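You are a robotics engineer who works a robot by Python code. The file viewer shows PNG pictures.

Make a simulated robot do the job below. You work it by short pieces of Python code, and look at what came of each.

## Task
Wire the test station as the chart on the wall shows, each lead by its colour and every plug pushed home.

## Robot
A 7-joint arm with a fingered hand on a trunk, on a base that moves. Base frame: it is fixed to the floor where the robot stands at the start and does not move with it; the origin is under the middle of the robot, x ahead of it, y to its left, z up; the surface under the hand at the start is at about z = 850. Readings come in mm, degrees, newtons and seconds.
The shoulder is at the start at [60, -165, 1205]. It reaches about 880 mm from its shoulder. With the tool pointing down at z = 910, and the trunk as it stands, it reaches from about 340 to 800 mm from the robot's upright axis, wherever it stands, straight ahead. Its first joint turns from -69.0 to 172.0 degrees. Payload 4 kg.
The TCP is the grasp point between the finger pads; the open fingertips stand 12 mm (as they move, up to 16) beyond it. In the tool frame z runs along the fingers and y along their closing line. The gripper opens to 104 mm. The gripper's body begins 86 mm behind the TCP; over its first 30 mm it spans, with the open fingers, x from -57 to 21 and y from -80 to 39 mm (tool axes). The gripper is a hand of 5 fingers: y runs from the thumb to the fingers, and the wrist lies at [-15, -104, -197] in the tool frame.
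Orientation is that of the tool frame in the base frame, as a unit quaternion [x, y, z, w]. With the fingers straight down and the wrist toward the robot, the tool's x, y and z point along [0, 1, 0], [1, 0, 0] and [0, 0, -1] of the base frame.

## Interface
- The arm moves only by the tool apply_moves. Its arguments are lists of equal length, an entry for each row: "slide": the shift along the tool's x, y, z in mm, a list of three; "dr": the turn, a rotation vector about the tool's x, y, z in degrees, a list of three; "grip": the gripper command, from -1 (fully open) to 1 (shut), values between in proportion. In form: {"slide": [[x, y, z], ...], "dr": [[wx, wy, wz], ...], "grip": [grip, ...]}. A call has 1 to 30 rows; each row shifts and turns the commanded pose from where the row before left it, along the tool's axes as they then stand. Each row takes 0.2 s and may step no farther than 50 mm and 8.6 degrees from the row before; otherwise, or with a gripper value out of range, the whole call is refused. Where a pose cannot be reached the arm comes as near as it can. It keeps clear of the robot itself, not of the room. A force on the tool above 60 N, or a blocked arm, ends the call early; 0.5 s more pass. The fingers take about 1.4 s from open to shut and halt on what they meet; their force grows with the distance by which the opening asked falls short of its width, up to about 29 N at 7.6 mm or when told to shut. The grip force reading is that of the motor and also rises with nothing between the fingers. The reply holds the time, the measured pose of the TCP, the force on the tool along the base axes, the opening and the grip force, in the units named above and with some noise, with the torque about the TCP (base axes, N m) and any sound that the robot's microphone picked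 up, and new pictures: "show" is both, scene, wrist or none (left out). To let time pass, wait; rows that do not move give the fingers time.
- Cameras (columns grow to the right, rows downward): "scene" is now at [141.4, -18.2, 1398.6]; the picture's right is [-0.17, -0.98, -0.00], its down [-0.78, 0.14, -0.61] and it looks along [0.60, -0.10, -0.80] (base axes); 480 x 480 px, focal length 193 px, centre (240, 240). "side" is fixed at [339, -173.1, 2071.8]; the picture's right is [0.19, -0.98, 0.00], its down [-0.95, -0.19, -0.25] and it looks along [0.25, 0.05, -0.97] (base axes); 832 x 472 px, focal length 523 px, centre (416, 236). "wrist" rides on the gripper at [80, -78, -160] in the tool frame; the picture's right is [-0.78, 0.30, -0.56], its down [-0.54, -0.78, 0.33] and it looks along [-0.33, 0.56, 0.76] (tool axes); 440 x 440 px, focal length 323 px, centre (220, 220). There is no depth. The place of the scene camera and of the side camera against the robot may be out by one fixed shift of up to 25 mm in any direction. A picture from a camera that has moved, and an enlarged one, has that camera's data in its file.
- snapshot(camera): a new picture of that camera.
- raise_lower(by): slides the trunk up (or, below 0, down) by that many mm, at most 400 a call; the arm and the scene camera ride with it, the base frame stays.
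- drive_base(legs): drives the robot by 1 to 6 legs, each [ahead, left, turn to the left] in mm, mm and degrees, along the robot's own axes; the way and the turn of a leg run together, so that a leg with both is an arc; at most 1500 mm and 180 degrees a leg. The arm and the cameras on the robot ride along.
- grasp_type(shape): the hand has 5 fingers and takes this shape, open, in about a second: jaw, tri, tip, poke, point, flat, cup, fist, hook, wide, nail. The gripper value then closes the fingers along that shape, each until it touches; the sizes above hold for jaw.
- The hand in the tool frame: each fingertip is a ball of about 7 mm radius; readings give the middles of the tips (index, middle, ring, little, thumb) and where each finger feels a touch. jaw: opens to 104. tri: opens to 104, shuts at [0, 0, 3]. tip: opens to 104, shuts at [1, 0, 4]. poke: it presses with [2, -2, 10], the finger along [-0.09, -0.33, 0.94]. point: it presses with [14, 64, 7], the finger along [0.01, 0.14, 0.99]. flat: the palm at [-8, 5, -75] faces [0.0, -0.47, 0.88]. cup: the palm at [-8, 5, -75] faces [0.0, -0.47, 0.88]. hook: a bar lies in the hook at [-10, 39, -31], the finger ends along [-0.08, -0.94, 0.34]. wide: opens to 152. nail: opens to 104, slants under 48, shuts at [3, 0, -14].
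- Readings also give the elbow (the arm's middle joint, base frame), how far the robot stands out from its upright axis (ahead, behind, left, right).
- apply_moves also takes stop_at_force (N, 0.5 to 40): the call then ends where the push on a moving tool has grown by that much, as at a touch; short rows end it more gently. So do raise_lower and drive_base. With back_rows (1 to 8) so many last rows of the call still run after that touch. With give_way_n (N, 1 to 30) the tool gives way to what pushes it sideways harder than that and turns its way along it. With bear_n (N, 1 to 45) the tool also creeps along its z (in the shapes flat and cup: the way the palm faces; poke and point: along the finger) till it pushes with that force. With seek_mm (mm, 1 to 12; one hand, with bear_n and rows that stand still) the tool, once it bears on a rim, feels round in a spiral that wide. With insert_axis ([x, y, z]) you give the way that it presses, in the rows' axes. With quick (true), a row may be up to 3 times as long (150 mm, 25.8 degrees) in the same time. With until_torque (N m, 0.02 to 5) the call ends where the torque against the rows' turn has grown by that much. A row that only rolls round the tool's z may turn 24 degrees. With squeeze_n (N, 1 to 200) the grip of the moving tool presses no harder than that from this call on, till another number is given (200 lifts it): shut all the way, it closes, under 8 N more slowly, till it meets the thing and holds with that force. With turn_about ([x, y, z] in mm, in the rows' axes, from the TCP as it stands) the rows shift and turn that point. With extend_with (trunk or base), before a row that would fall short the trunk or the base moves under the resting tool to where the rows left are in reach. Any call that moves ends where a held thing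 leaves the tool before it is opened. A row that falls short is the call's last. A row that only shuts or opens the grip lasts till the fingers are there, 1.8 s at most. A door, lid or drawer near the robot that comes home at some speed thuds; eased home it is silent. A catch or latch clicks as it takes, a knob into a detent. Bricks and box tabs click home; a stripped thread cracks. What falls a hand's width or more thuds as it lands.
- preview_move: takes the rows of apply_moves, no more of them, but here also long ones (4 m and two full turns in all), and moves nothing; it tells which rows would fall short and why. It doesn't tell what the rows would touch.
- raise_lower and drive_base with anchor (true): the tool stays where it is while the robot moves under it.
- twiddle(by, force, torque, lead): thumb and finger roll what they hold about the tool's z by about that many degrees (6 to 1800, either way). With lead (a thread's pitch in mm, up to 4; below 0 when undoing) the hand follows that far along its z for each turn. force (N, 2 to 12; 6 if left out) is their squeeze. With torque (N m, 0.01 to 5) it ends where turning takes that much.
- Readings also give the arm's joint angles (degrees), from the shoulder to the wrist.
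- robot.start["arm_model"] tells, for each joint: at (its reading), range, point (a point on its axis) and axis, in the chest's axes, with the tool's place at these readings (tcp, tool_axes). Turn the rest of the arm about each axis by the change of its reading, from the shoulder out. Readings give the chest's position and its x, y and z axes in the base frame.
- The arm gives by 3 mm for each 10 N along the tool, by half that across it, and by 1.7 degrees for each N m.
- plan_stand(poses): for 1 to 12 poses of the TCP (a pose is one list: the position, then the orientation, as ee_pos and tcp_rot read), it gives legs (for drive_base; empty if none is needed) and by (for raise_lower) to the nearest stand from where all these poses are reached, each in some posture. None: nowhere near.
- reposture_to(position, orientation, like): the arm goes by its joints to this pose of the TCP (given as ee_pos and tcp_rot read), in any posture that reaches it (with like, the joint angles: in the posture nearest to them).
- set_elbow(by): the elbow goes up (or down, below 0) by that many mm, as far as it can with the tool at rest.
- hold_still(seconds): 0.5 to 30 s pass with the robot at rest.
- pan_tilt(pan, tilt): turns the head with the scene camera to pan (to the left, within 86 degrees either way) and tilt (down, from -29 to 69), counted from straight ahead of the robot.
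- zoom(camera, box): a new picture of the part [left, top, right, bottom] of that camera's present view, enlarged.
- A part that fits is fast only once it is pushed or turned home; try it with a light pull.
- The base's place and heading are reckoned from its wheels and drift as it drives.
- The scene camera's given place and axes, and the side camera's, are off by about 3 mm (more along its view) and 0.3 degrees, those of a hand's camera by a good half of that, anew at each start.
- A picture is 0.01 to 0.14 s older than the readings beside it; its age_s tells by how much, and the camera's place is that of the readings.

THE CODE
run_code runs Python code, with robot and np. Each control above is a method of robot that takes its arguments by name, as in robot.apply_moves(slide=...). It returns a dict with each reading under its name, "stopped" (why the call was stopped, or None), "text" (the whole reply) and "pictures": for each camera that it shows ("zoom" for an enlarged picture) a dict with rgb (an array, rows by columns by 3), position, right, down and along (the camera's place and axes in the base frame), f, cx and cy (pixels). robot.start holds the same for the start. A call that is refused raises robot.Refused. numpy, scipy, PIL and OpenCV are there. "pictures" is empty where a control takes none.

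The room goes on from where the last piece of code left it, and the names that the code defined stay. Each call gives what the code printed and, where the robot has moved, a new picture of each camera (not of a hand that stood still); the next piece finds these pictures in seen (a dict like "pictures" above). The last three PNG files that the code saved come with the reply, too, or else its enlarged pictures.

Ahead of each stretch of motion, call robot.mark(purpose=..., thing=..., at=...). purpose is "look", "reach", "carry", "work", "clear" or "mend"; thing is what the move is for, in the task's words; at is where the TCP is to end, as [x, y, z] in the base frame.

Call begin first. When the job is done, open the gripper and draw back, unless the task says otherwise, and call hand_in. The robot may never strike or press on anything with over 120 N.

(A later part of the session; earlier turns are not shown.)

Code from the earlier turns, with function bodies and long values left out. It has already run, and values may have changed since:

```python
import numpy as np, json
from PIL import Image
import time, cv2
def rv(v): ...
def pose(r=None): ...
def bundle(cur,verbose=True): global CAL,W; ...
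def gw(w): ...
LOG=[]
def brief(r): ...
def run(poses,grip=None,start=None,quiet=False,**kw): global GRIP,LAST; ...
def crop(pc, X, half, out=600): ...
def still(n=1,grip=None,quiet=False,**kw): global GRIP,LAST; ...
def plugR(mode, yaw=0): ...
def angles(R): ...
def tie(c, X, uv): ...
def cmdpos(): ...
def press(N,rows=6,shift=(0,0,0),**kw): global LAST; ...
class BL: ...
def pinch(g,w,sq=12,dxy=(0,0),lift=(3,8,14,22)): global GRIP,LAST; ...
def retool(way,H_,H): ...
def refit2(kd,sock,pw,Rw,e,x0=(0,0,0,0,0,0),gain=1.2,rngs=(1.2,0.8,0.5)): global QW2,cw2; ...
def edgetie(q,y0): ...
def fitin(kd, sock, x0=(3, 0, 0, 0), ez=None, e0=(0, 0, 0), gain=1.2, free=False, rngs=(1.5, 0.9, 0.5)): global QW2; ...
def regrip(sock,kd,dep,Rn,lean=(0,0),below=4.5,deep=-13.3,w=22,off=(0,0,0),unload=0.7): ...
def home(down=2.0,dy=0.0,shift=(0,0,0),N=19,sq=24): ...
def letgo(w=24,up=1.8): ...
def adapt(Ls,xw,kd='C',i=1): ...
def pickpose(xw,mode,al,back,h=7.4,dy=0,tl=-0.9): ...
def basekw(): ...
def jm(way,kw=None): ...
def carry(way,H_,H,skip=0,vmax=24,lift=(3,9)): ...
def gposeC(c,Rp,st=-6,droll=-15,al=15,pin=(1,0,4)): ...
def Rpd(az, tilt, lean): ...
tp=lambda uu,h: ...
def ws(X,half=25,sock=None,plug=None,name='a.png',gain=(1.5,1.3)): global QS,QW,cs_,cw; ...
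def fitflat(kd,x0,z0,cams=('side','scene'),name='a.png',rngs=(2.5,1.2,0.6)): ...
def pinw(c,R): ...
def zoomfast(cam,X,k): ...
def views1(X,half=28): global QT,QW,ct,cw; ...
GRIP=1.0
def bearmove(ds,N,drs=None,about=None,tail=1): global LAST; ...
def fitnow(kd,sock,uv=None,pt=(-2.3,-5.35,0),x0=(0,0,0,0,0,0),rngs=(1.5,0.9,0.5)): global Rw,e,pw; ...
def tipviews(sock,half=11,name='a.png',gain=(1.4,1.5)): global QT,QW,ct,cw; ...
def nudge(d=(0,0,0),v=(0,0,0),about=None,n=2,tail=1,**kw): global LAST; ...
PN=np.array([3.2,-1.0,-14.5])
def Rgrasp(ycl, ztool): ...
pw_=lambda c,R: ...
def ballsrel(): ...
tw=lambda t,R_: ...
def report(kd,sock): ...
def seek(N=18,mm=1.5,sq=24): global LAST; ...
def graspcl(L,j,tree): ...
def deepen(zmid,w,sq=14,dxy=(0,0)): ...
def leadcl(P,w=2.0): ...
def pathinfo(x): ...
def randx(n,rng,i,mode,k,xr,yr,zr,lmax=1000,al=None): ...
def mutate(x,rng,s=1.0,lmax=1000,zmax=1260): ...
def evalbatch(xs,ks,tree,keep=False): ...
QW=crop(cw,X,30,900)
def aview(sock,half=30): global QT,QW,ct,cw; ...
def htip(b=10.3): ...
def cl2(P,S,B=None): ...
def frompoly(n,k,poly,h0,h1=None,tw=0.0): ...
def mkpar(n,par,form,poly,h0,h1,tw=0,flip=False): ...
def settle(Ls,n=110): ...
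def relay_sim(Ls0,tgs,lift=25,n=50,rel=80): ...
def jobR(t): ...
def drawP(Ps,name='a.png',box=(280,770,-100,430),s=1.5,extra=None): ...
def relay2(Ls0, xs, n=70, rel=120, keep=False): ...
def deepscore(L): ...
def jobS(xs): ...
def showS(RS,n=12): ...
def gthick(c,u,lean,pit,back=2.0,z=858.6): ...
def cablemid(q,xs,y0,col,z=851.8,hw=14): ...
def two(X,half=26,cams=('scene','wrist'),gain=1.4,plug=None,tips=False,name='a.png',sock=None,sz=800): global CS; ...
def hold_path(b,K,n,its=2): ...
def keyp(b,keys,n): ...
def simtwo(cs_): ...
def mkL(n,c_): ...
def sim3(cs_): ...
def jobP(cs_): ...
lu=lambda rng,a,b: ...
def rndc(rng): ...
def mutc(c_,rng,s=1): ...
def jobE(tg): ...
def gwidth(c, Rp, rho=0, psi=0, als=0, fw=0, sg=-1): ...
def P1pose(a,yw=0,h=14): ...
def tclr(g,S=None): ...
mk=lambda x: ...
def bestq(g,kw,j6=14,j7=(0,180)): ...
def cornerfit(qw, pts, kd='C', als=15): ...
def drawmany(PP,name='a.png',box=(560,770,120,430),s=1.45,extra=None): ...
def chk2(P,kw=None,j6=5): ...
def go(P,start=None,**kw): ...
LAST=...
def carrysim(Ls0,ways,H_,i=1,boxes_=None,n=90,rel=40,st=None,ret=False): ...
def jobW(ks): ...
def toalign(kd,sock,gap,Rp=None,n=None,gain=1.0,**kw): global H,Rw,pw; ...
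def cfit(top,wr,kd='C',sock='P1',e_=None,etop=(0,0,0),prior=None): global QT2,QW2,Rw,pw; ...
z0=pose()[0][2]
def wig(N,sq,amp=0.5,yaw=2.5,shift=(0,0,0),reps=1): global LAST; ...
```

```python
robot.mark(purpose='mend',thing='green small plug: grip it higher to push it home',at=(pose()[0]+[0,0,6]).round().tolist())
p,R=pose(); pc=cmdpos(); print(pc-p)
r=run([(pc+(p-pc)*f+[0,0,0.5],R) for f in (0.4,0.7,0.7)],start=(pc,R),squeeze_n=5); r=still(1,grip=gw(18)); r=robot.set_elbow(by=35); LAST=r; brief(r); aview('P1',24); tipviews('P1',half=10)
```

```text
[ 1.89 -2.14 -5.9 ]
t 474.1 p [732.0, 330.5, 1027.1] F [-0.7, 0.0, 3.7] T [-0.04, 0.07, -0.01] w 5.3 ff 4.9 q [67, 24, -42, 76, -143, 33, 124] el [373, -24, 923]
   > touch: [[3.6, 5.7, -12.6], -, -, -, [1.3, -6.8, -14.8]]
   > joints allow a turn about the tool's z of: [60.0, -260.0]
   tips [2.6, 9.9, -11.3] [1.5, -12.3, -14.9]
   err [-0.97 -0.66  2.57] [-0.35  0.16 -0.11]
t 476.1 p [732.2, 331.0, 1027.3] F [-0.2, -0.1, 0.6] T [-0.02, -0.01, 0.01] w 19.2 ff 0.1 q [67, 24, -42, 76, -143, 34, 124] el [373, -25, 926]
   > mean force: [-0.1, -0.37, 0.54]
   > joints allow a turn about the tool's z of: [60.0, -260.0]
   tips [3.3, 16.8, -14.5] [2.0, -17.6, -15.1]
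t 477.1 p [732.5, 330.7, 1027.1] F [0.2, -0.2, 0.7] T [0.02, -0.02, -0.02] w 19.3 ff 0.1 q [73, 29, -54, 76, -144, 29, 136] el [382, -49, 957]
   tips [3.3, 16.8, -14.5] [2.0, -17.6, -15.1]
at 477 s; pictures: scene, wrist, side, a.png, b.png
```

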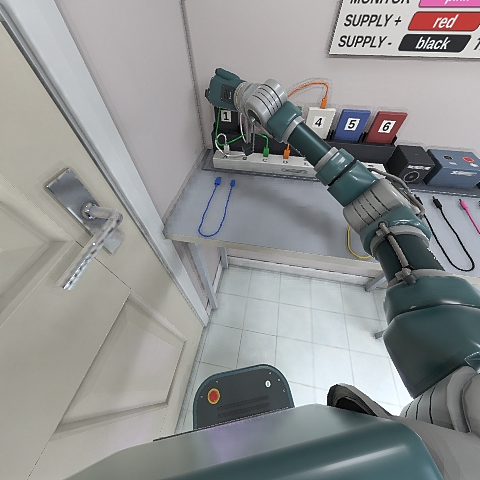

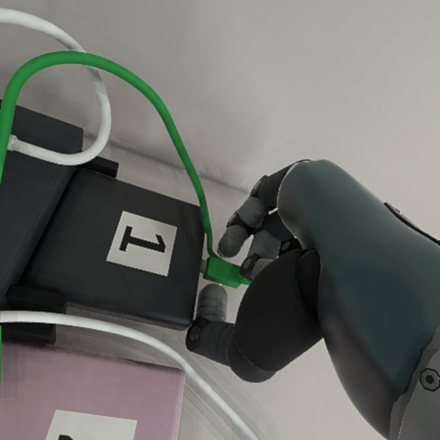

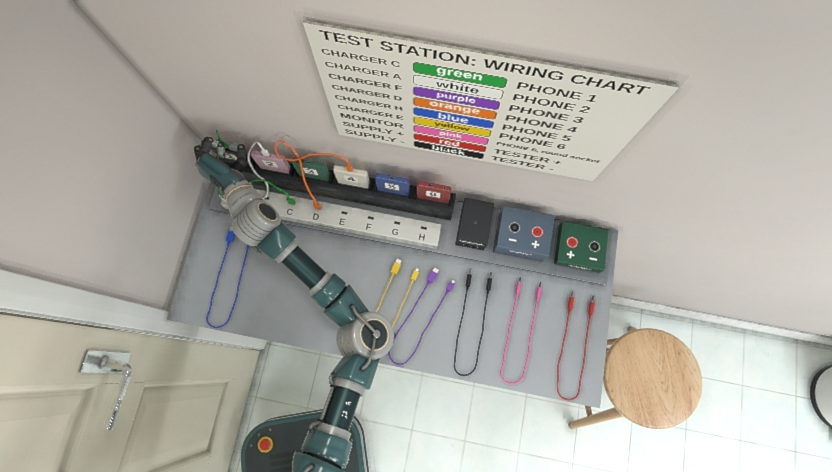

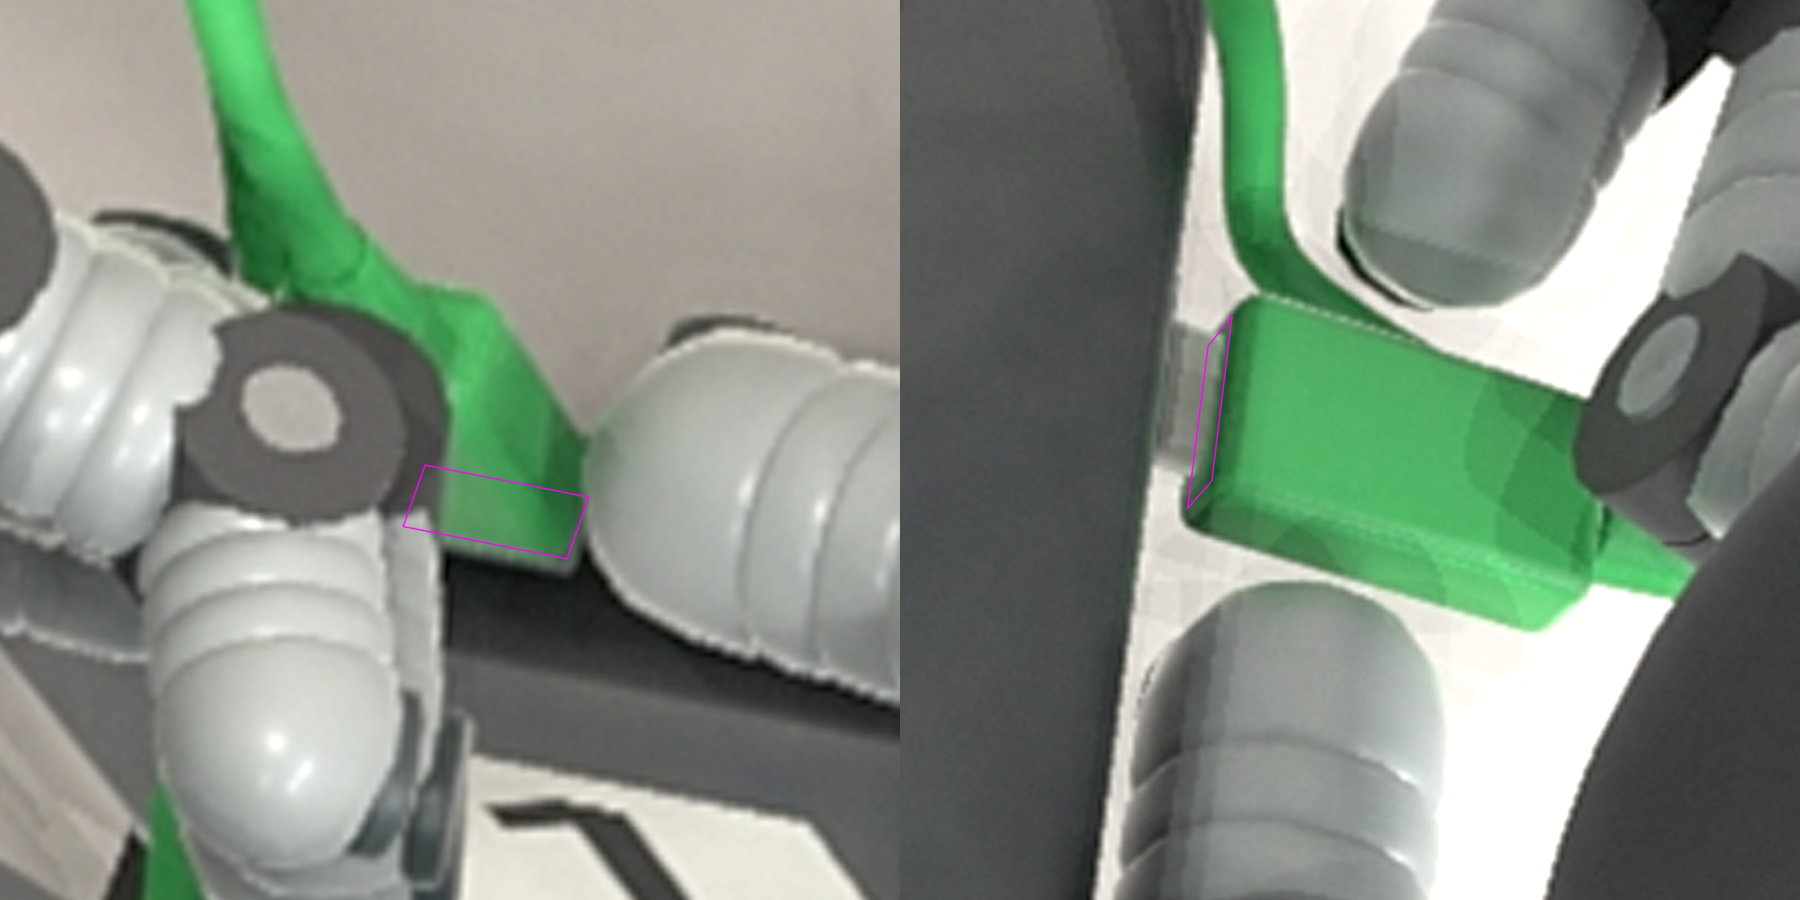

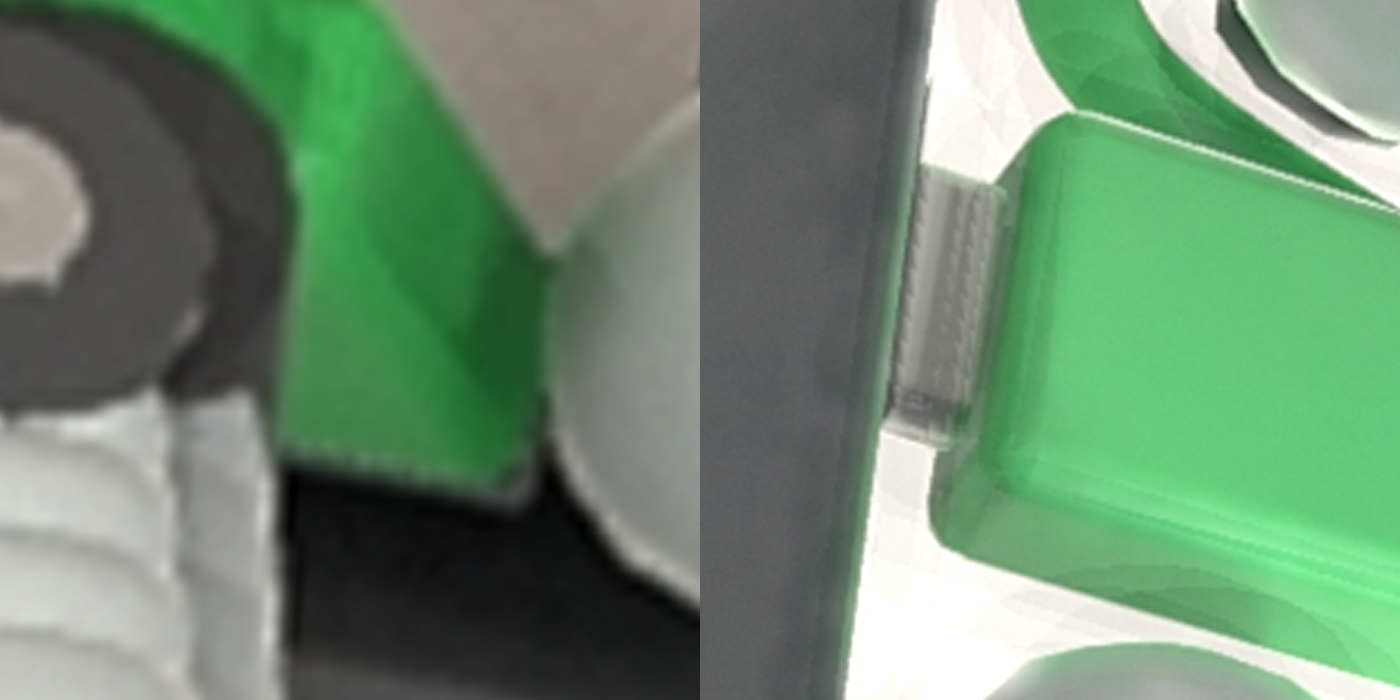

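```python
pw=W['P1']+[0.6,0,2.3+11]; Rw=rv(np.radians([0,3,0]))@plugR('')
QW2,e=tie(QW,pw+Rw@np.array([10.6,5.6,-3.1]),np.array([288,520.])); print('tie',e)
cfit(dict(rrb=(487,298),frf=(560,555)),dict(flf=(360,298),frb=(288,520),rrb=(638,628),frf=(326,492)),prior=[1,1,1,4,4,4])
p,R=pose(); T=np.array(LAST['fingertips']); print([np.round(Rw.T@(p+e+R@T[i]-pw),1) for i in (0,4)], angles(R))
```

```text
tie [-0.1   3.98 -5.26]
fit [-1.63 -2.14 -0.21  5.29  3.05  2.15] res [ -0.2   9.2 -14.7  -1.6   0.1  16.2  -0.5   0.2 -30.1  -1.    1.1   0.5  -1.6  -2.1  -0.2   1.3   0.8   0.5]
tip-sock [-2.87 -0.61 -3.94] tilt [5.24 6.05 2.29] in tool [  1.12  -0.44 -14.44]
[array([  6.2, -20.8,   0.9]), array([ 7.9, 13.6, -1. ])] (np.float64(12.811099807600263), np.float64(-78.95212838912958), np.float64(7.967406763892473))
at 477 s; pictures: a.png
```

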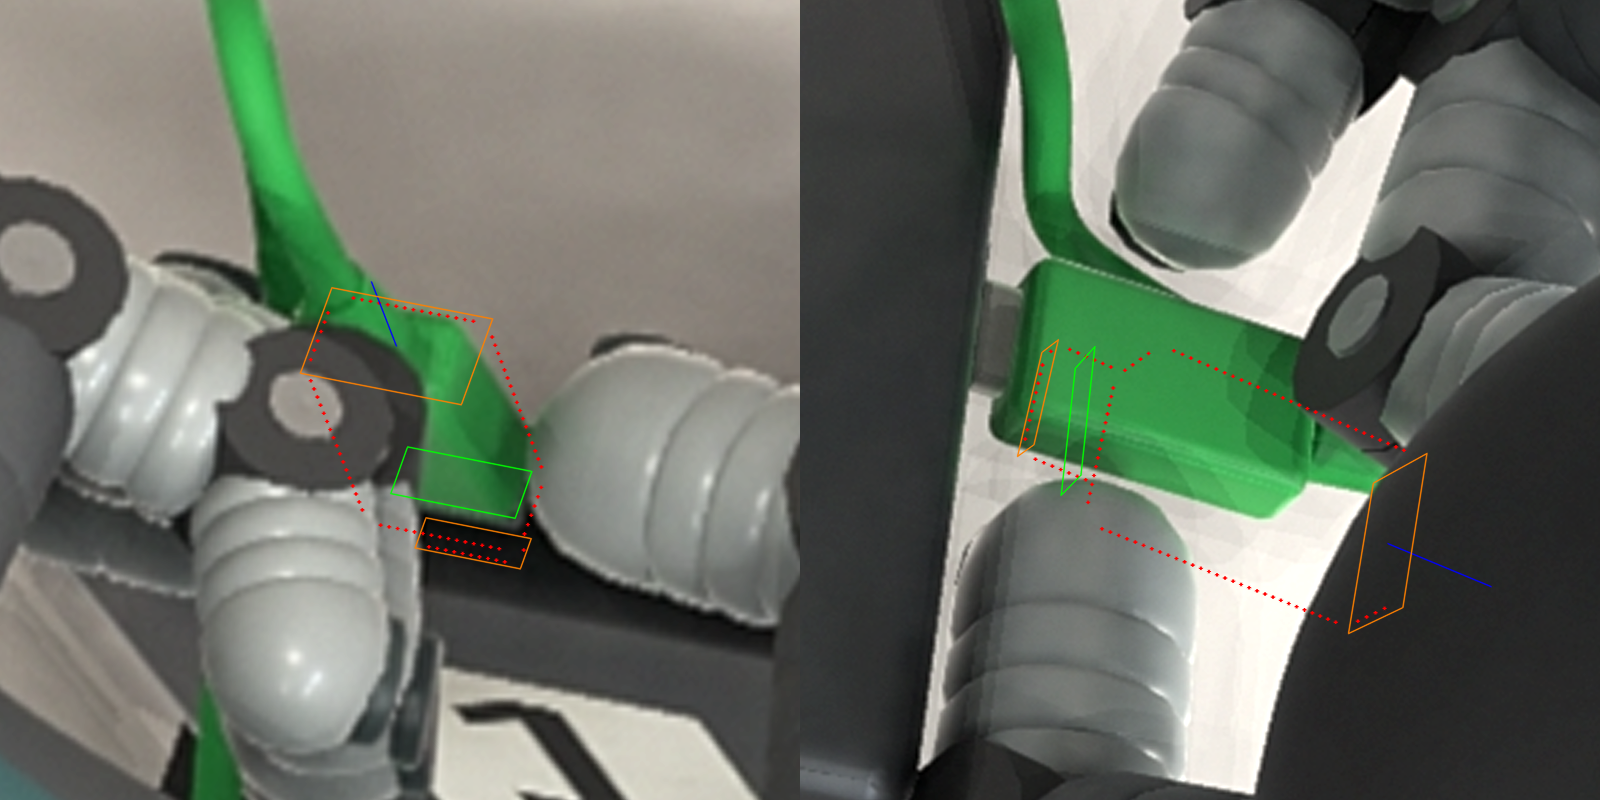

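```python
def tipviews(sock,half=11,gain=(1.4,1.5)):
    ct_=zoomfast('side',W[sock]+[0,0,12],6); cz=zoomfast('wrist',W[sock]+[0,0,2],6)
    a=cv2.convertScaleAbs(crop(ct_,W[sock]+[0,0,3],half,700)['rgb'],alpha=gain[0]); b=(np.clip(crop(cz,W[sock]+[0,0,2],half,700)['rgb']/255*gain[1],0,1)**0.7*255).astype(np.uint8)
    Image.fromarray(np.hstack([a,b])).save('b.png')
aview('P1',24); pw=W['P1']+[0.6,0,2.3+11]; Rw=rv(np.radians([0,3,0]))@plugR('')
QW2,e=tie(QW,pw+Rw@np.array([10.6,5.6,-3.1]),np.array([288,520.])); print('tie',e)
cfit(dict(rrb=(487,298),frf=(560,555)),dict(flf=(360,298),frb=(288,520),rrb=(638,628)),prior=[1,1,1,4,4,4])
p,R=pose(); T=np.array(LAST['fingertips']); print([np.round(Rw.T@(p+e+R@T[i]-pw),1) for i in (0,4)], angles(R))
```

```text
tie [-0.19 -0.81  2.01]
fit [-0.53 -0.48  0.09  2.91 -4.3   1.22] res [ 0.2 -0.8  0.   0.3 -0.5 -2.7 -0.5  0.3  4.2  0.4 -0.5 -0.5  0.1  0.7 -1.1  0.3]
tip-sock [ 0.45  0.39 -3.79] tilt [ 2.87 -1.3   1.29] in tool [  0.83   1.15 -13.22]
[array([ -2.2, -14.9,   3.1]), array([ 1.2, 19.3,  1. ])] (np.float64(12.811099807600263), np.float64(-78.95212838912958), np.float64(7.967406763892473))
at 477 s; pictures: a.png
```

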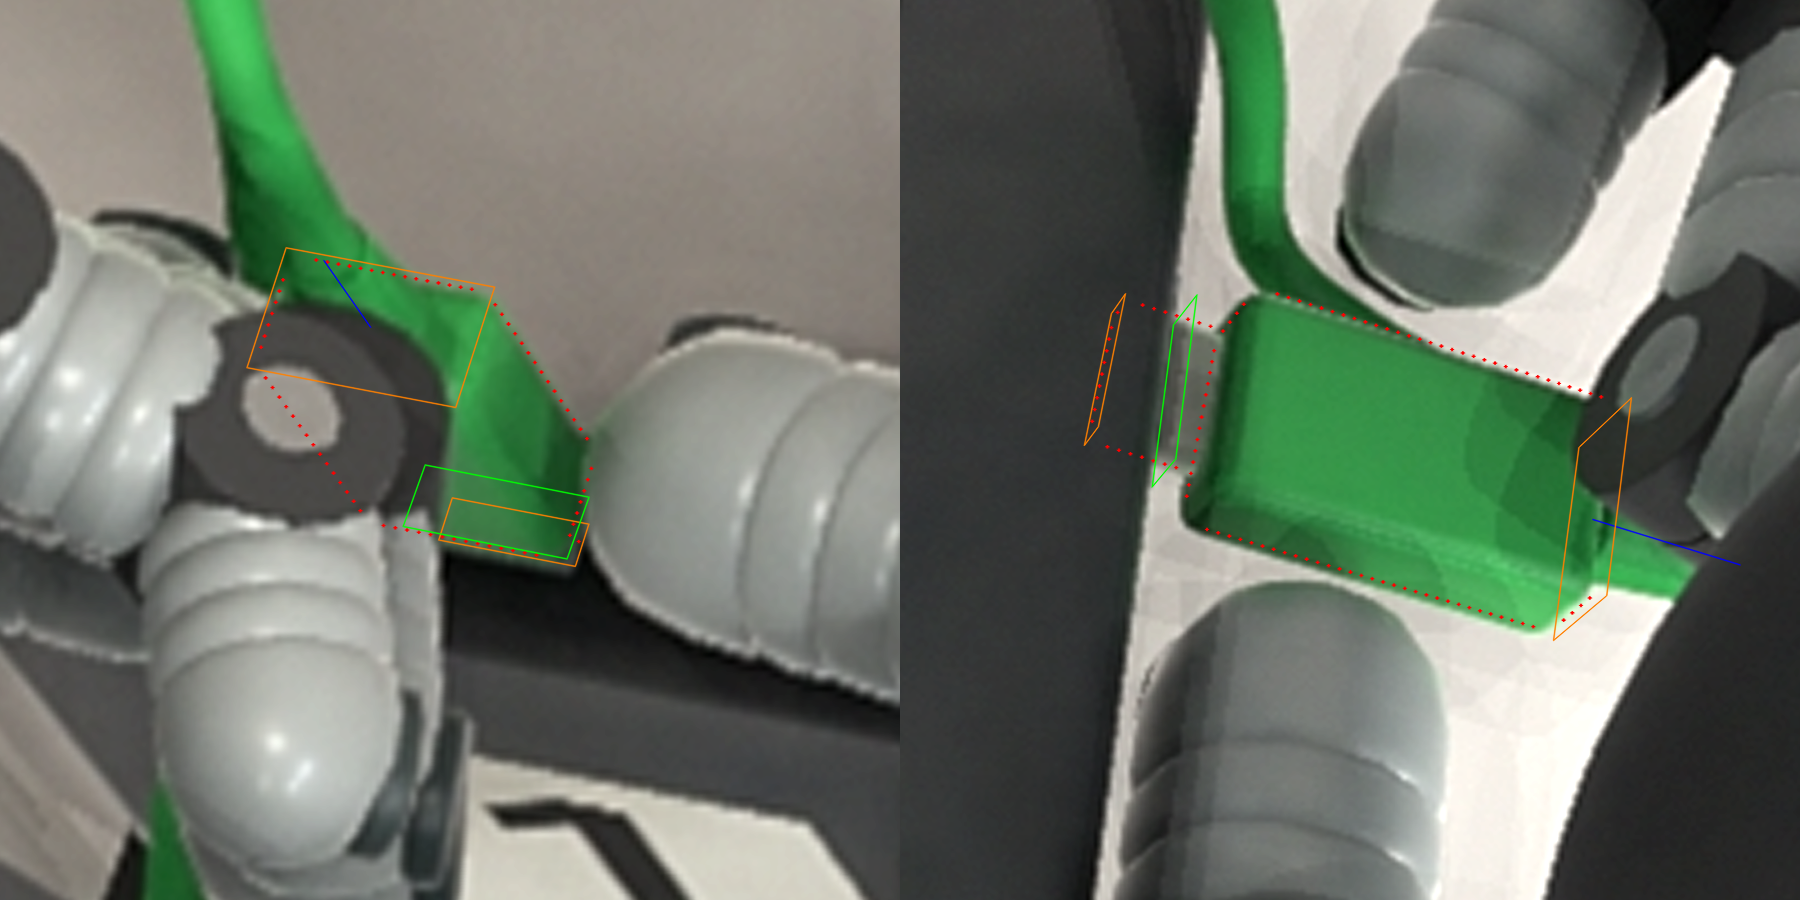

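```python
p,R=pose(); r=nudge([2.2,1.6,4.3],[-3.5,0,-3],about=p+R@PN,n=2,tail=2); p,R=pose(); T=np.array(LAST['fingertips']); print([np.round(Rw.T@(p+e*0.6+R@T[i]-pw),1) for i in (0,4)]); aview('P1',24)
```

```text
t 478.0 p [735.4, 331.6, 1028.9] F [0.5, -0.1, 0.4] T [0.02, 0.0, -0.02] w 19.3 ff 0.1 q [73, 27, -54, 76, -149, 34, 137] el [379, -37, 964]
   > mean force: [0.41, -0.14, 0.31]
   > joints allow a turn about the tool's z of: [10.0, -260.0]
   tips [3.3, 16.8, -14.5] [2.0, -17.6, -15.1]
[array([ -2.2, -17.1,  -0.8]), array([-0.7, 17.3, -1. ])]
at 478 s; pictures: scene, wrist, side, a.png
```

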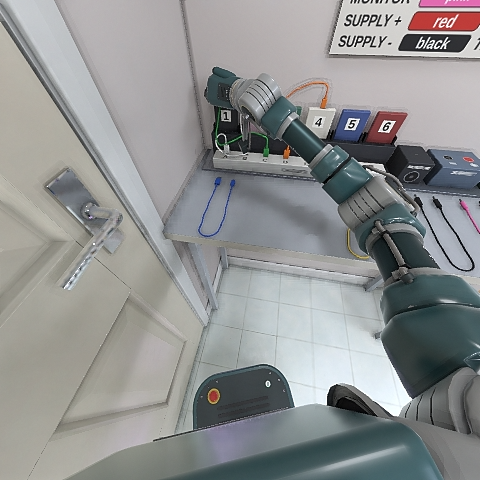

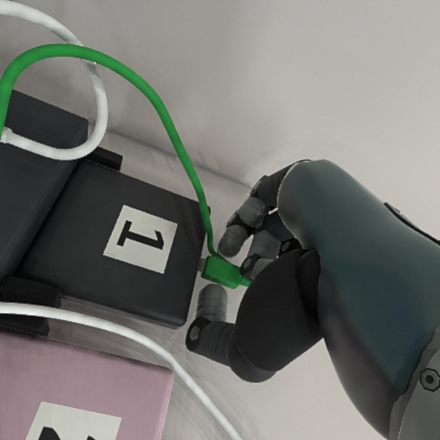

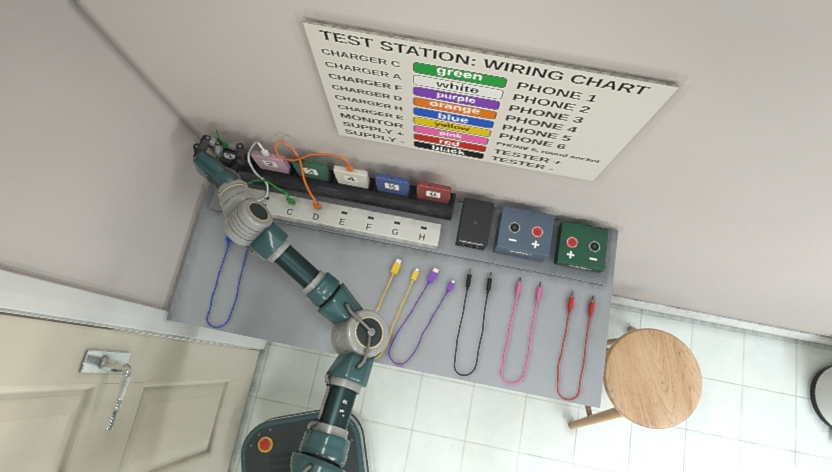

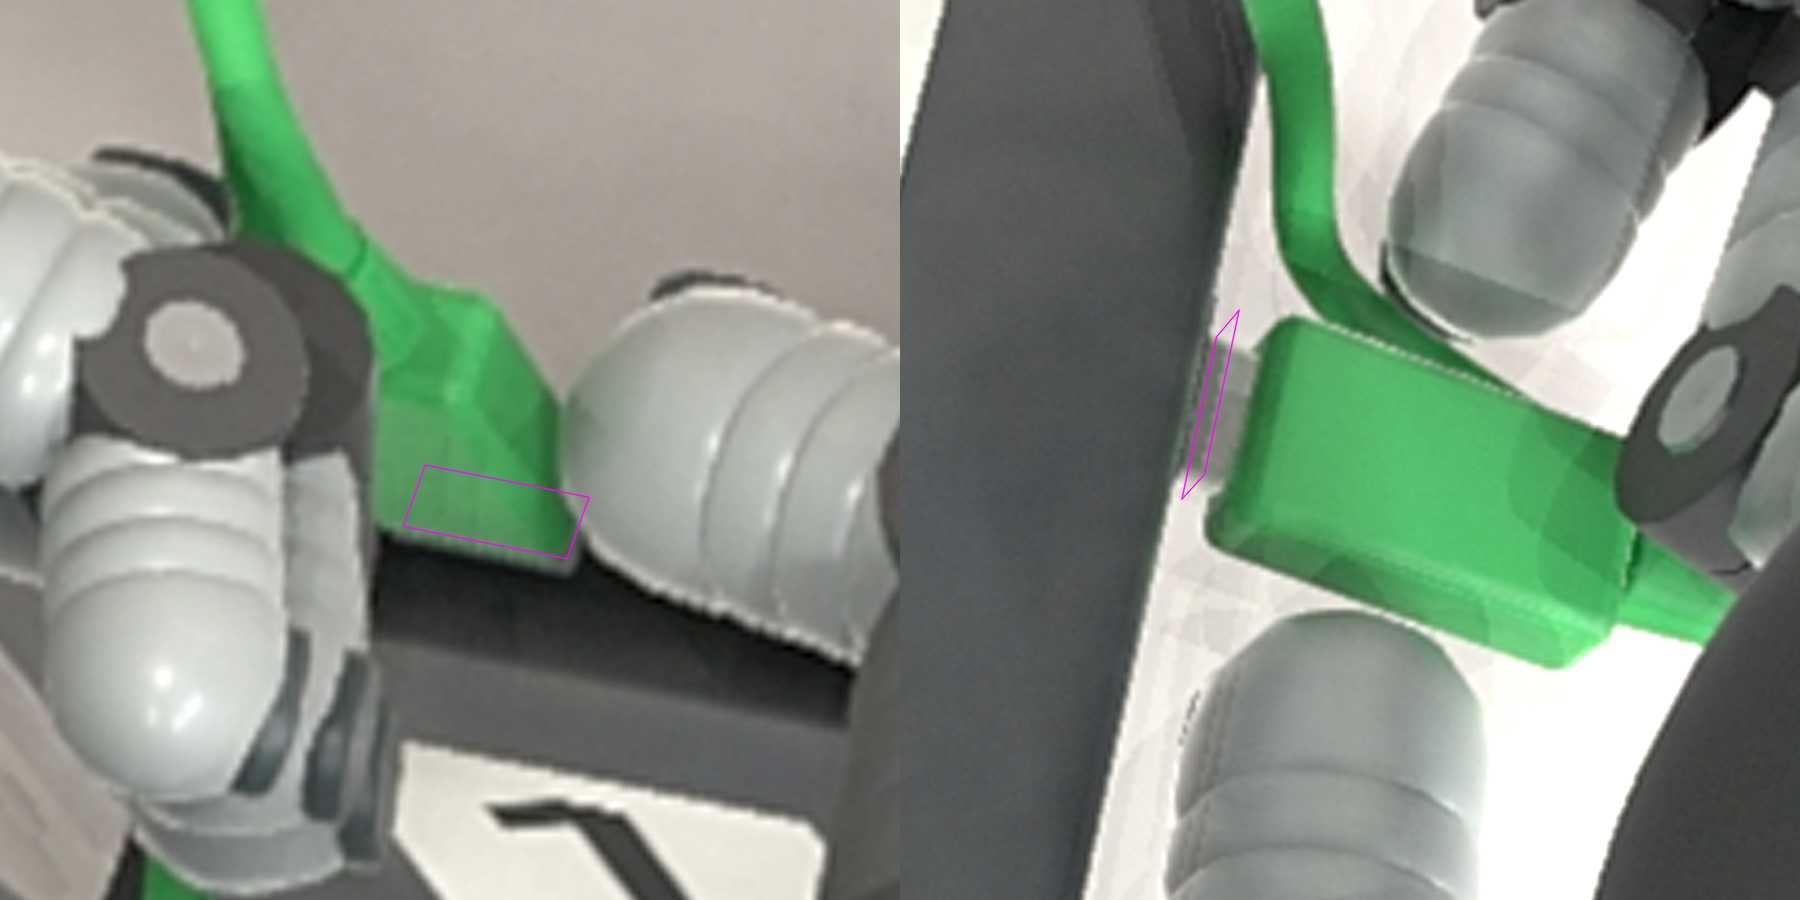

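```python
r=nudge([-0.3,-0.2,3.6],n=1,tail=2); p,R=pose(); T=np.array(LAST['fingertips']); print([np.round(Rw.T@(p+e*0.6+R@T[i]-pw),1) for i in (0,4)])
r=still(1,grip=1,squeeze_n=18); aview('P1',24)
```

```text
t 479.2 p [735.7, 331.2, 1032.2] F [-0.2, 0.5, 1.1] T [0.02, 0.0, 0.0] w 19.3 ff 0.1 q [74, 27, -54, 76, -148, 34, 136] el [382, -37, 962]
   > mean force: [-0.22, 0.34, 0.17]
   > joints allow a turn about the tool's z of: [10.0, -260.0]
   tips [3.3, 16.8, -14.5] [2.0, -17.6, -15.1]
[array([ -5.5, -16.8,  -1.1]), array([-4. , 17.5, -1.4])]
t 480.5 p [735.8, 331.2, 1032.1] F [-1.1, -0.6, -0.5] T [-0.03, -0.01, 0.0] w 7.7 ff 17.9 q [74, 27, -54, 76, -148, 34, 136] el [382, -37, 962]
   > mean force: [-0.01, 0.04, 0.16]
   > touch: [[3.1, 5.3, -15.0], -, -, -, [3.2, -7.2, -16.5]]
   > joints allow a turn about the tool's z of: [10.0, -260.0]
   tips [4.2, 10.3, -13.8] [2.2, -13.0, -15.8]
at 480 s; pictures: scene, wrist, side, a.png
```

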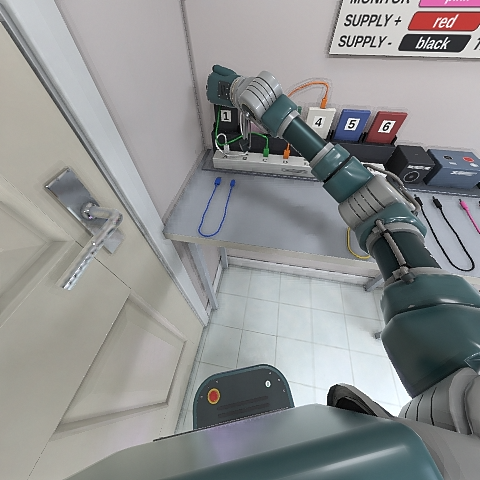

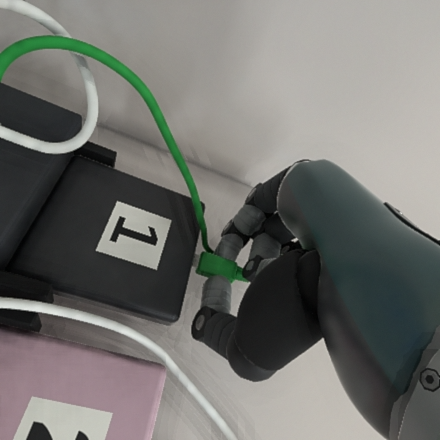

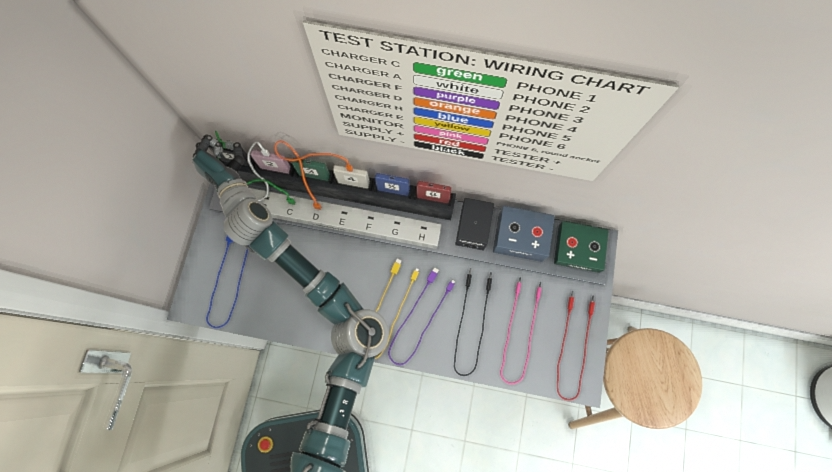

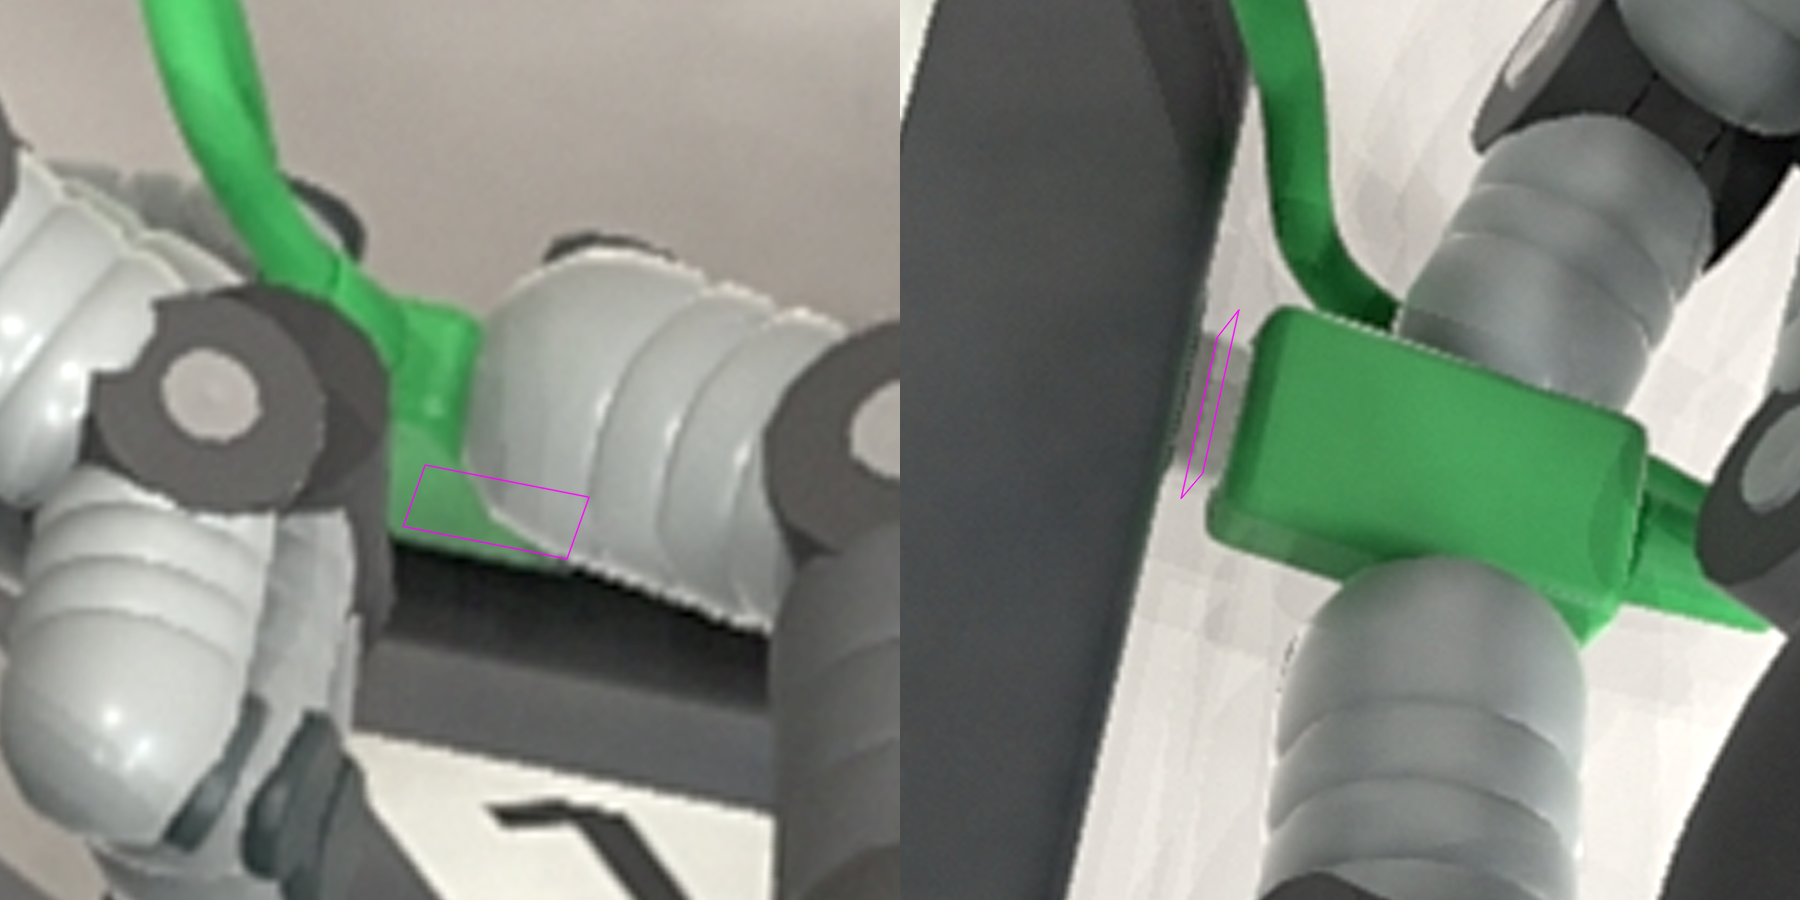

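```python
robot.mark(purpose='work',thing='green small plug: push home in phone 1',at=(pose()[0]+[0,0,-4]).round().tolist())
z0=pose()[0][2]; r=press(17,rows=8,shift=(0,-1.2,-1),squeeze_n=20); print('went',z0-pose()[0][2]); aview('P1',24)
```

```text
t 482.4 p [733.6, 331.1, 1023.2] F [0.5, 3.6, 12.5] T [0.06, 0.19, -0.04] w 6.3 ff 20.2 q [72, 27, -53, 76, -150, 33, 137] el [381, -35, 950]
   > mean force: [0.22, 3.22, 10.99]
   > touch: [[3.3, 7.1, -14.0], -, -, -, [0.6, -4.6, -17.3]]
   > joints allow a turn about the tool's z of: [10.0, -260.0]
   > heard: snap
   tips [4.2, 10.3, -13.8] [-0.8, -8.7, -17.5]
went 8.899999999999864
at 482 s; pictures: scene, wrist, side, a.png
```

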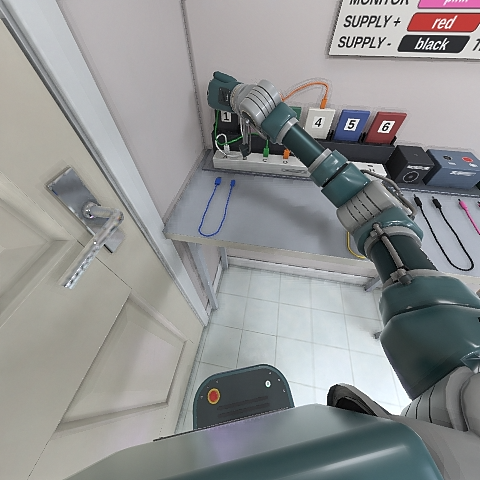

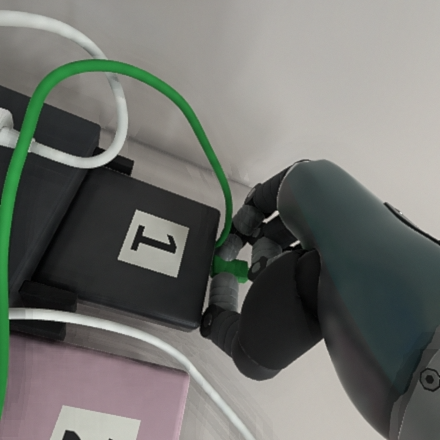

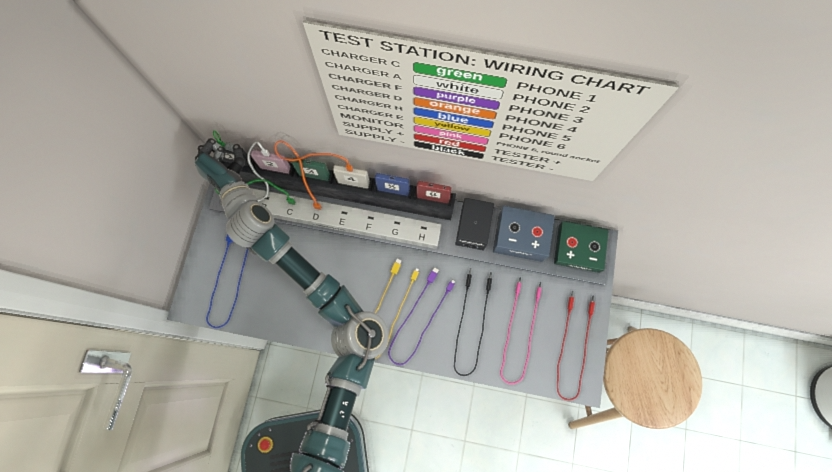

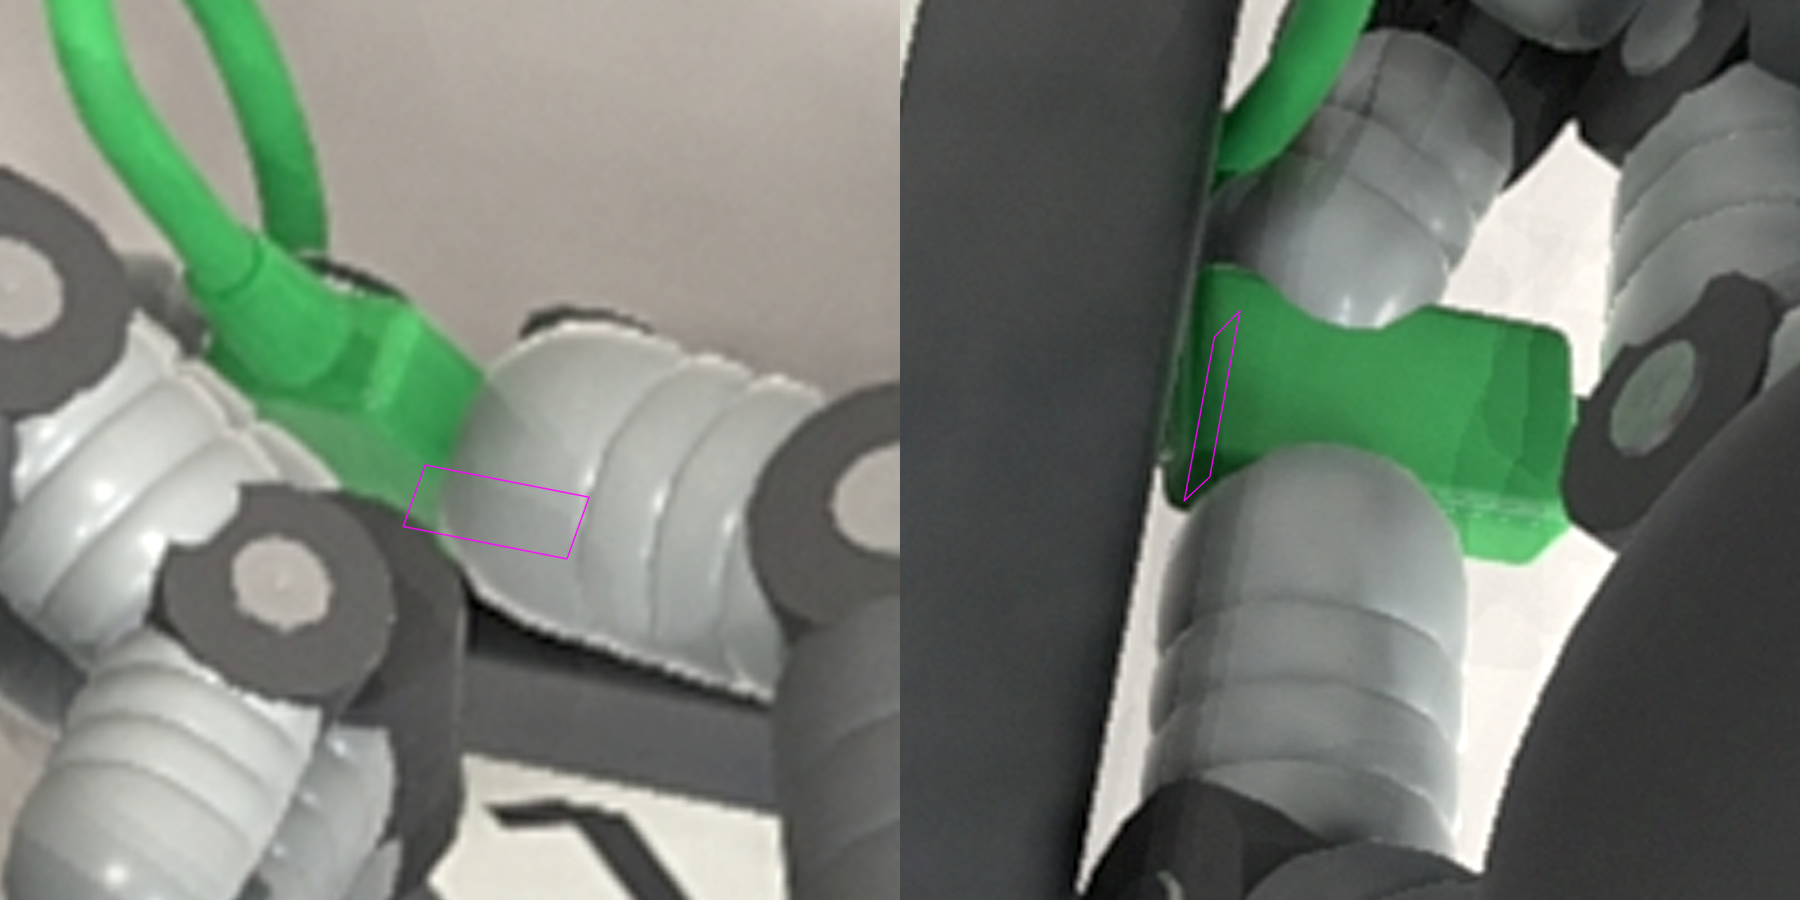

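```python
robot.mark(purpose='clear',thing='green small plug in phone 1',at=[660,325,1045])
def letgo2(w=22,up=0.5):
    p,R=pose(); pc=cmdpos(); r=run([(pc+(p-pc)*f+[0,0,up*f],R) for f in (0.4,0.75)],start=(pc,R),squeeze_n=4,quiet=True); print('unloaded',r['ft_force'])
    pc=cmdpos(); return still(1,grip=gw(w))
r=letgo2(22); aview('P1',24); tipviews('P1',half=12)
```

```text
unloaded [0.0, 0.2, 4.5]
t 485.7 p [734.2, 331.8, 1024.6] F [-1.1, 0.3, 1.2] T [-0.04, 0.02, 0.0] w 22.9 ff 0.0 q [72, 27, -53, 76, -149, 34, 136] el [382, -35, 955]
   > mean force: [0.03, -0.16, 1.12]
   > touch: [-, -, -, -, [9.1, -20.5, -13.9]]
   > joints allow a turn about the tool's z of: [10.0, -260.0]
   tips [2.0, 19.3, -14.8] [3.4, -19.0, -15.0]
at 486 s; pictures: scene, wrist, side, a.png, b.png
```

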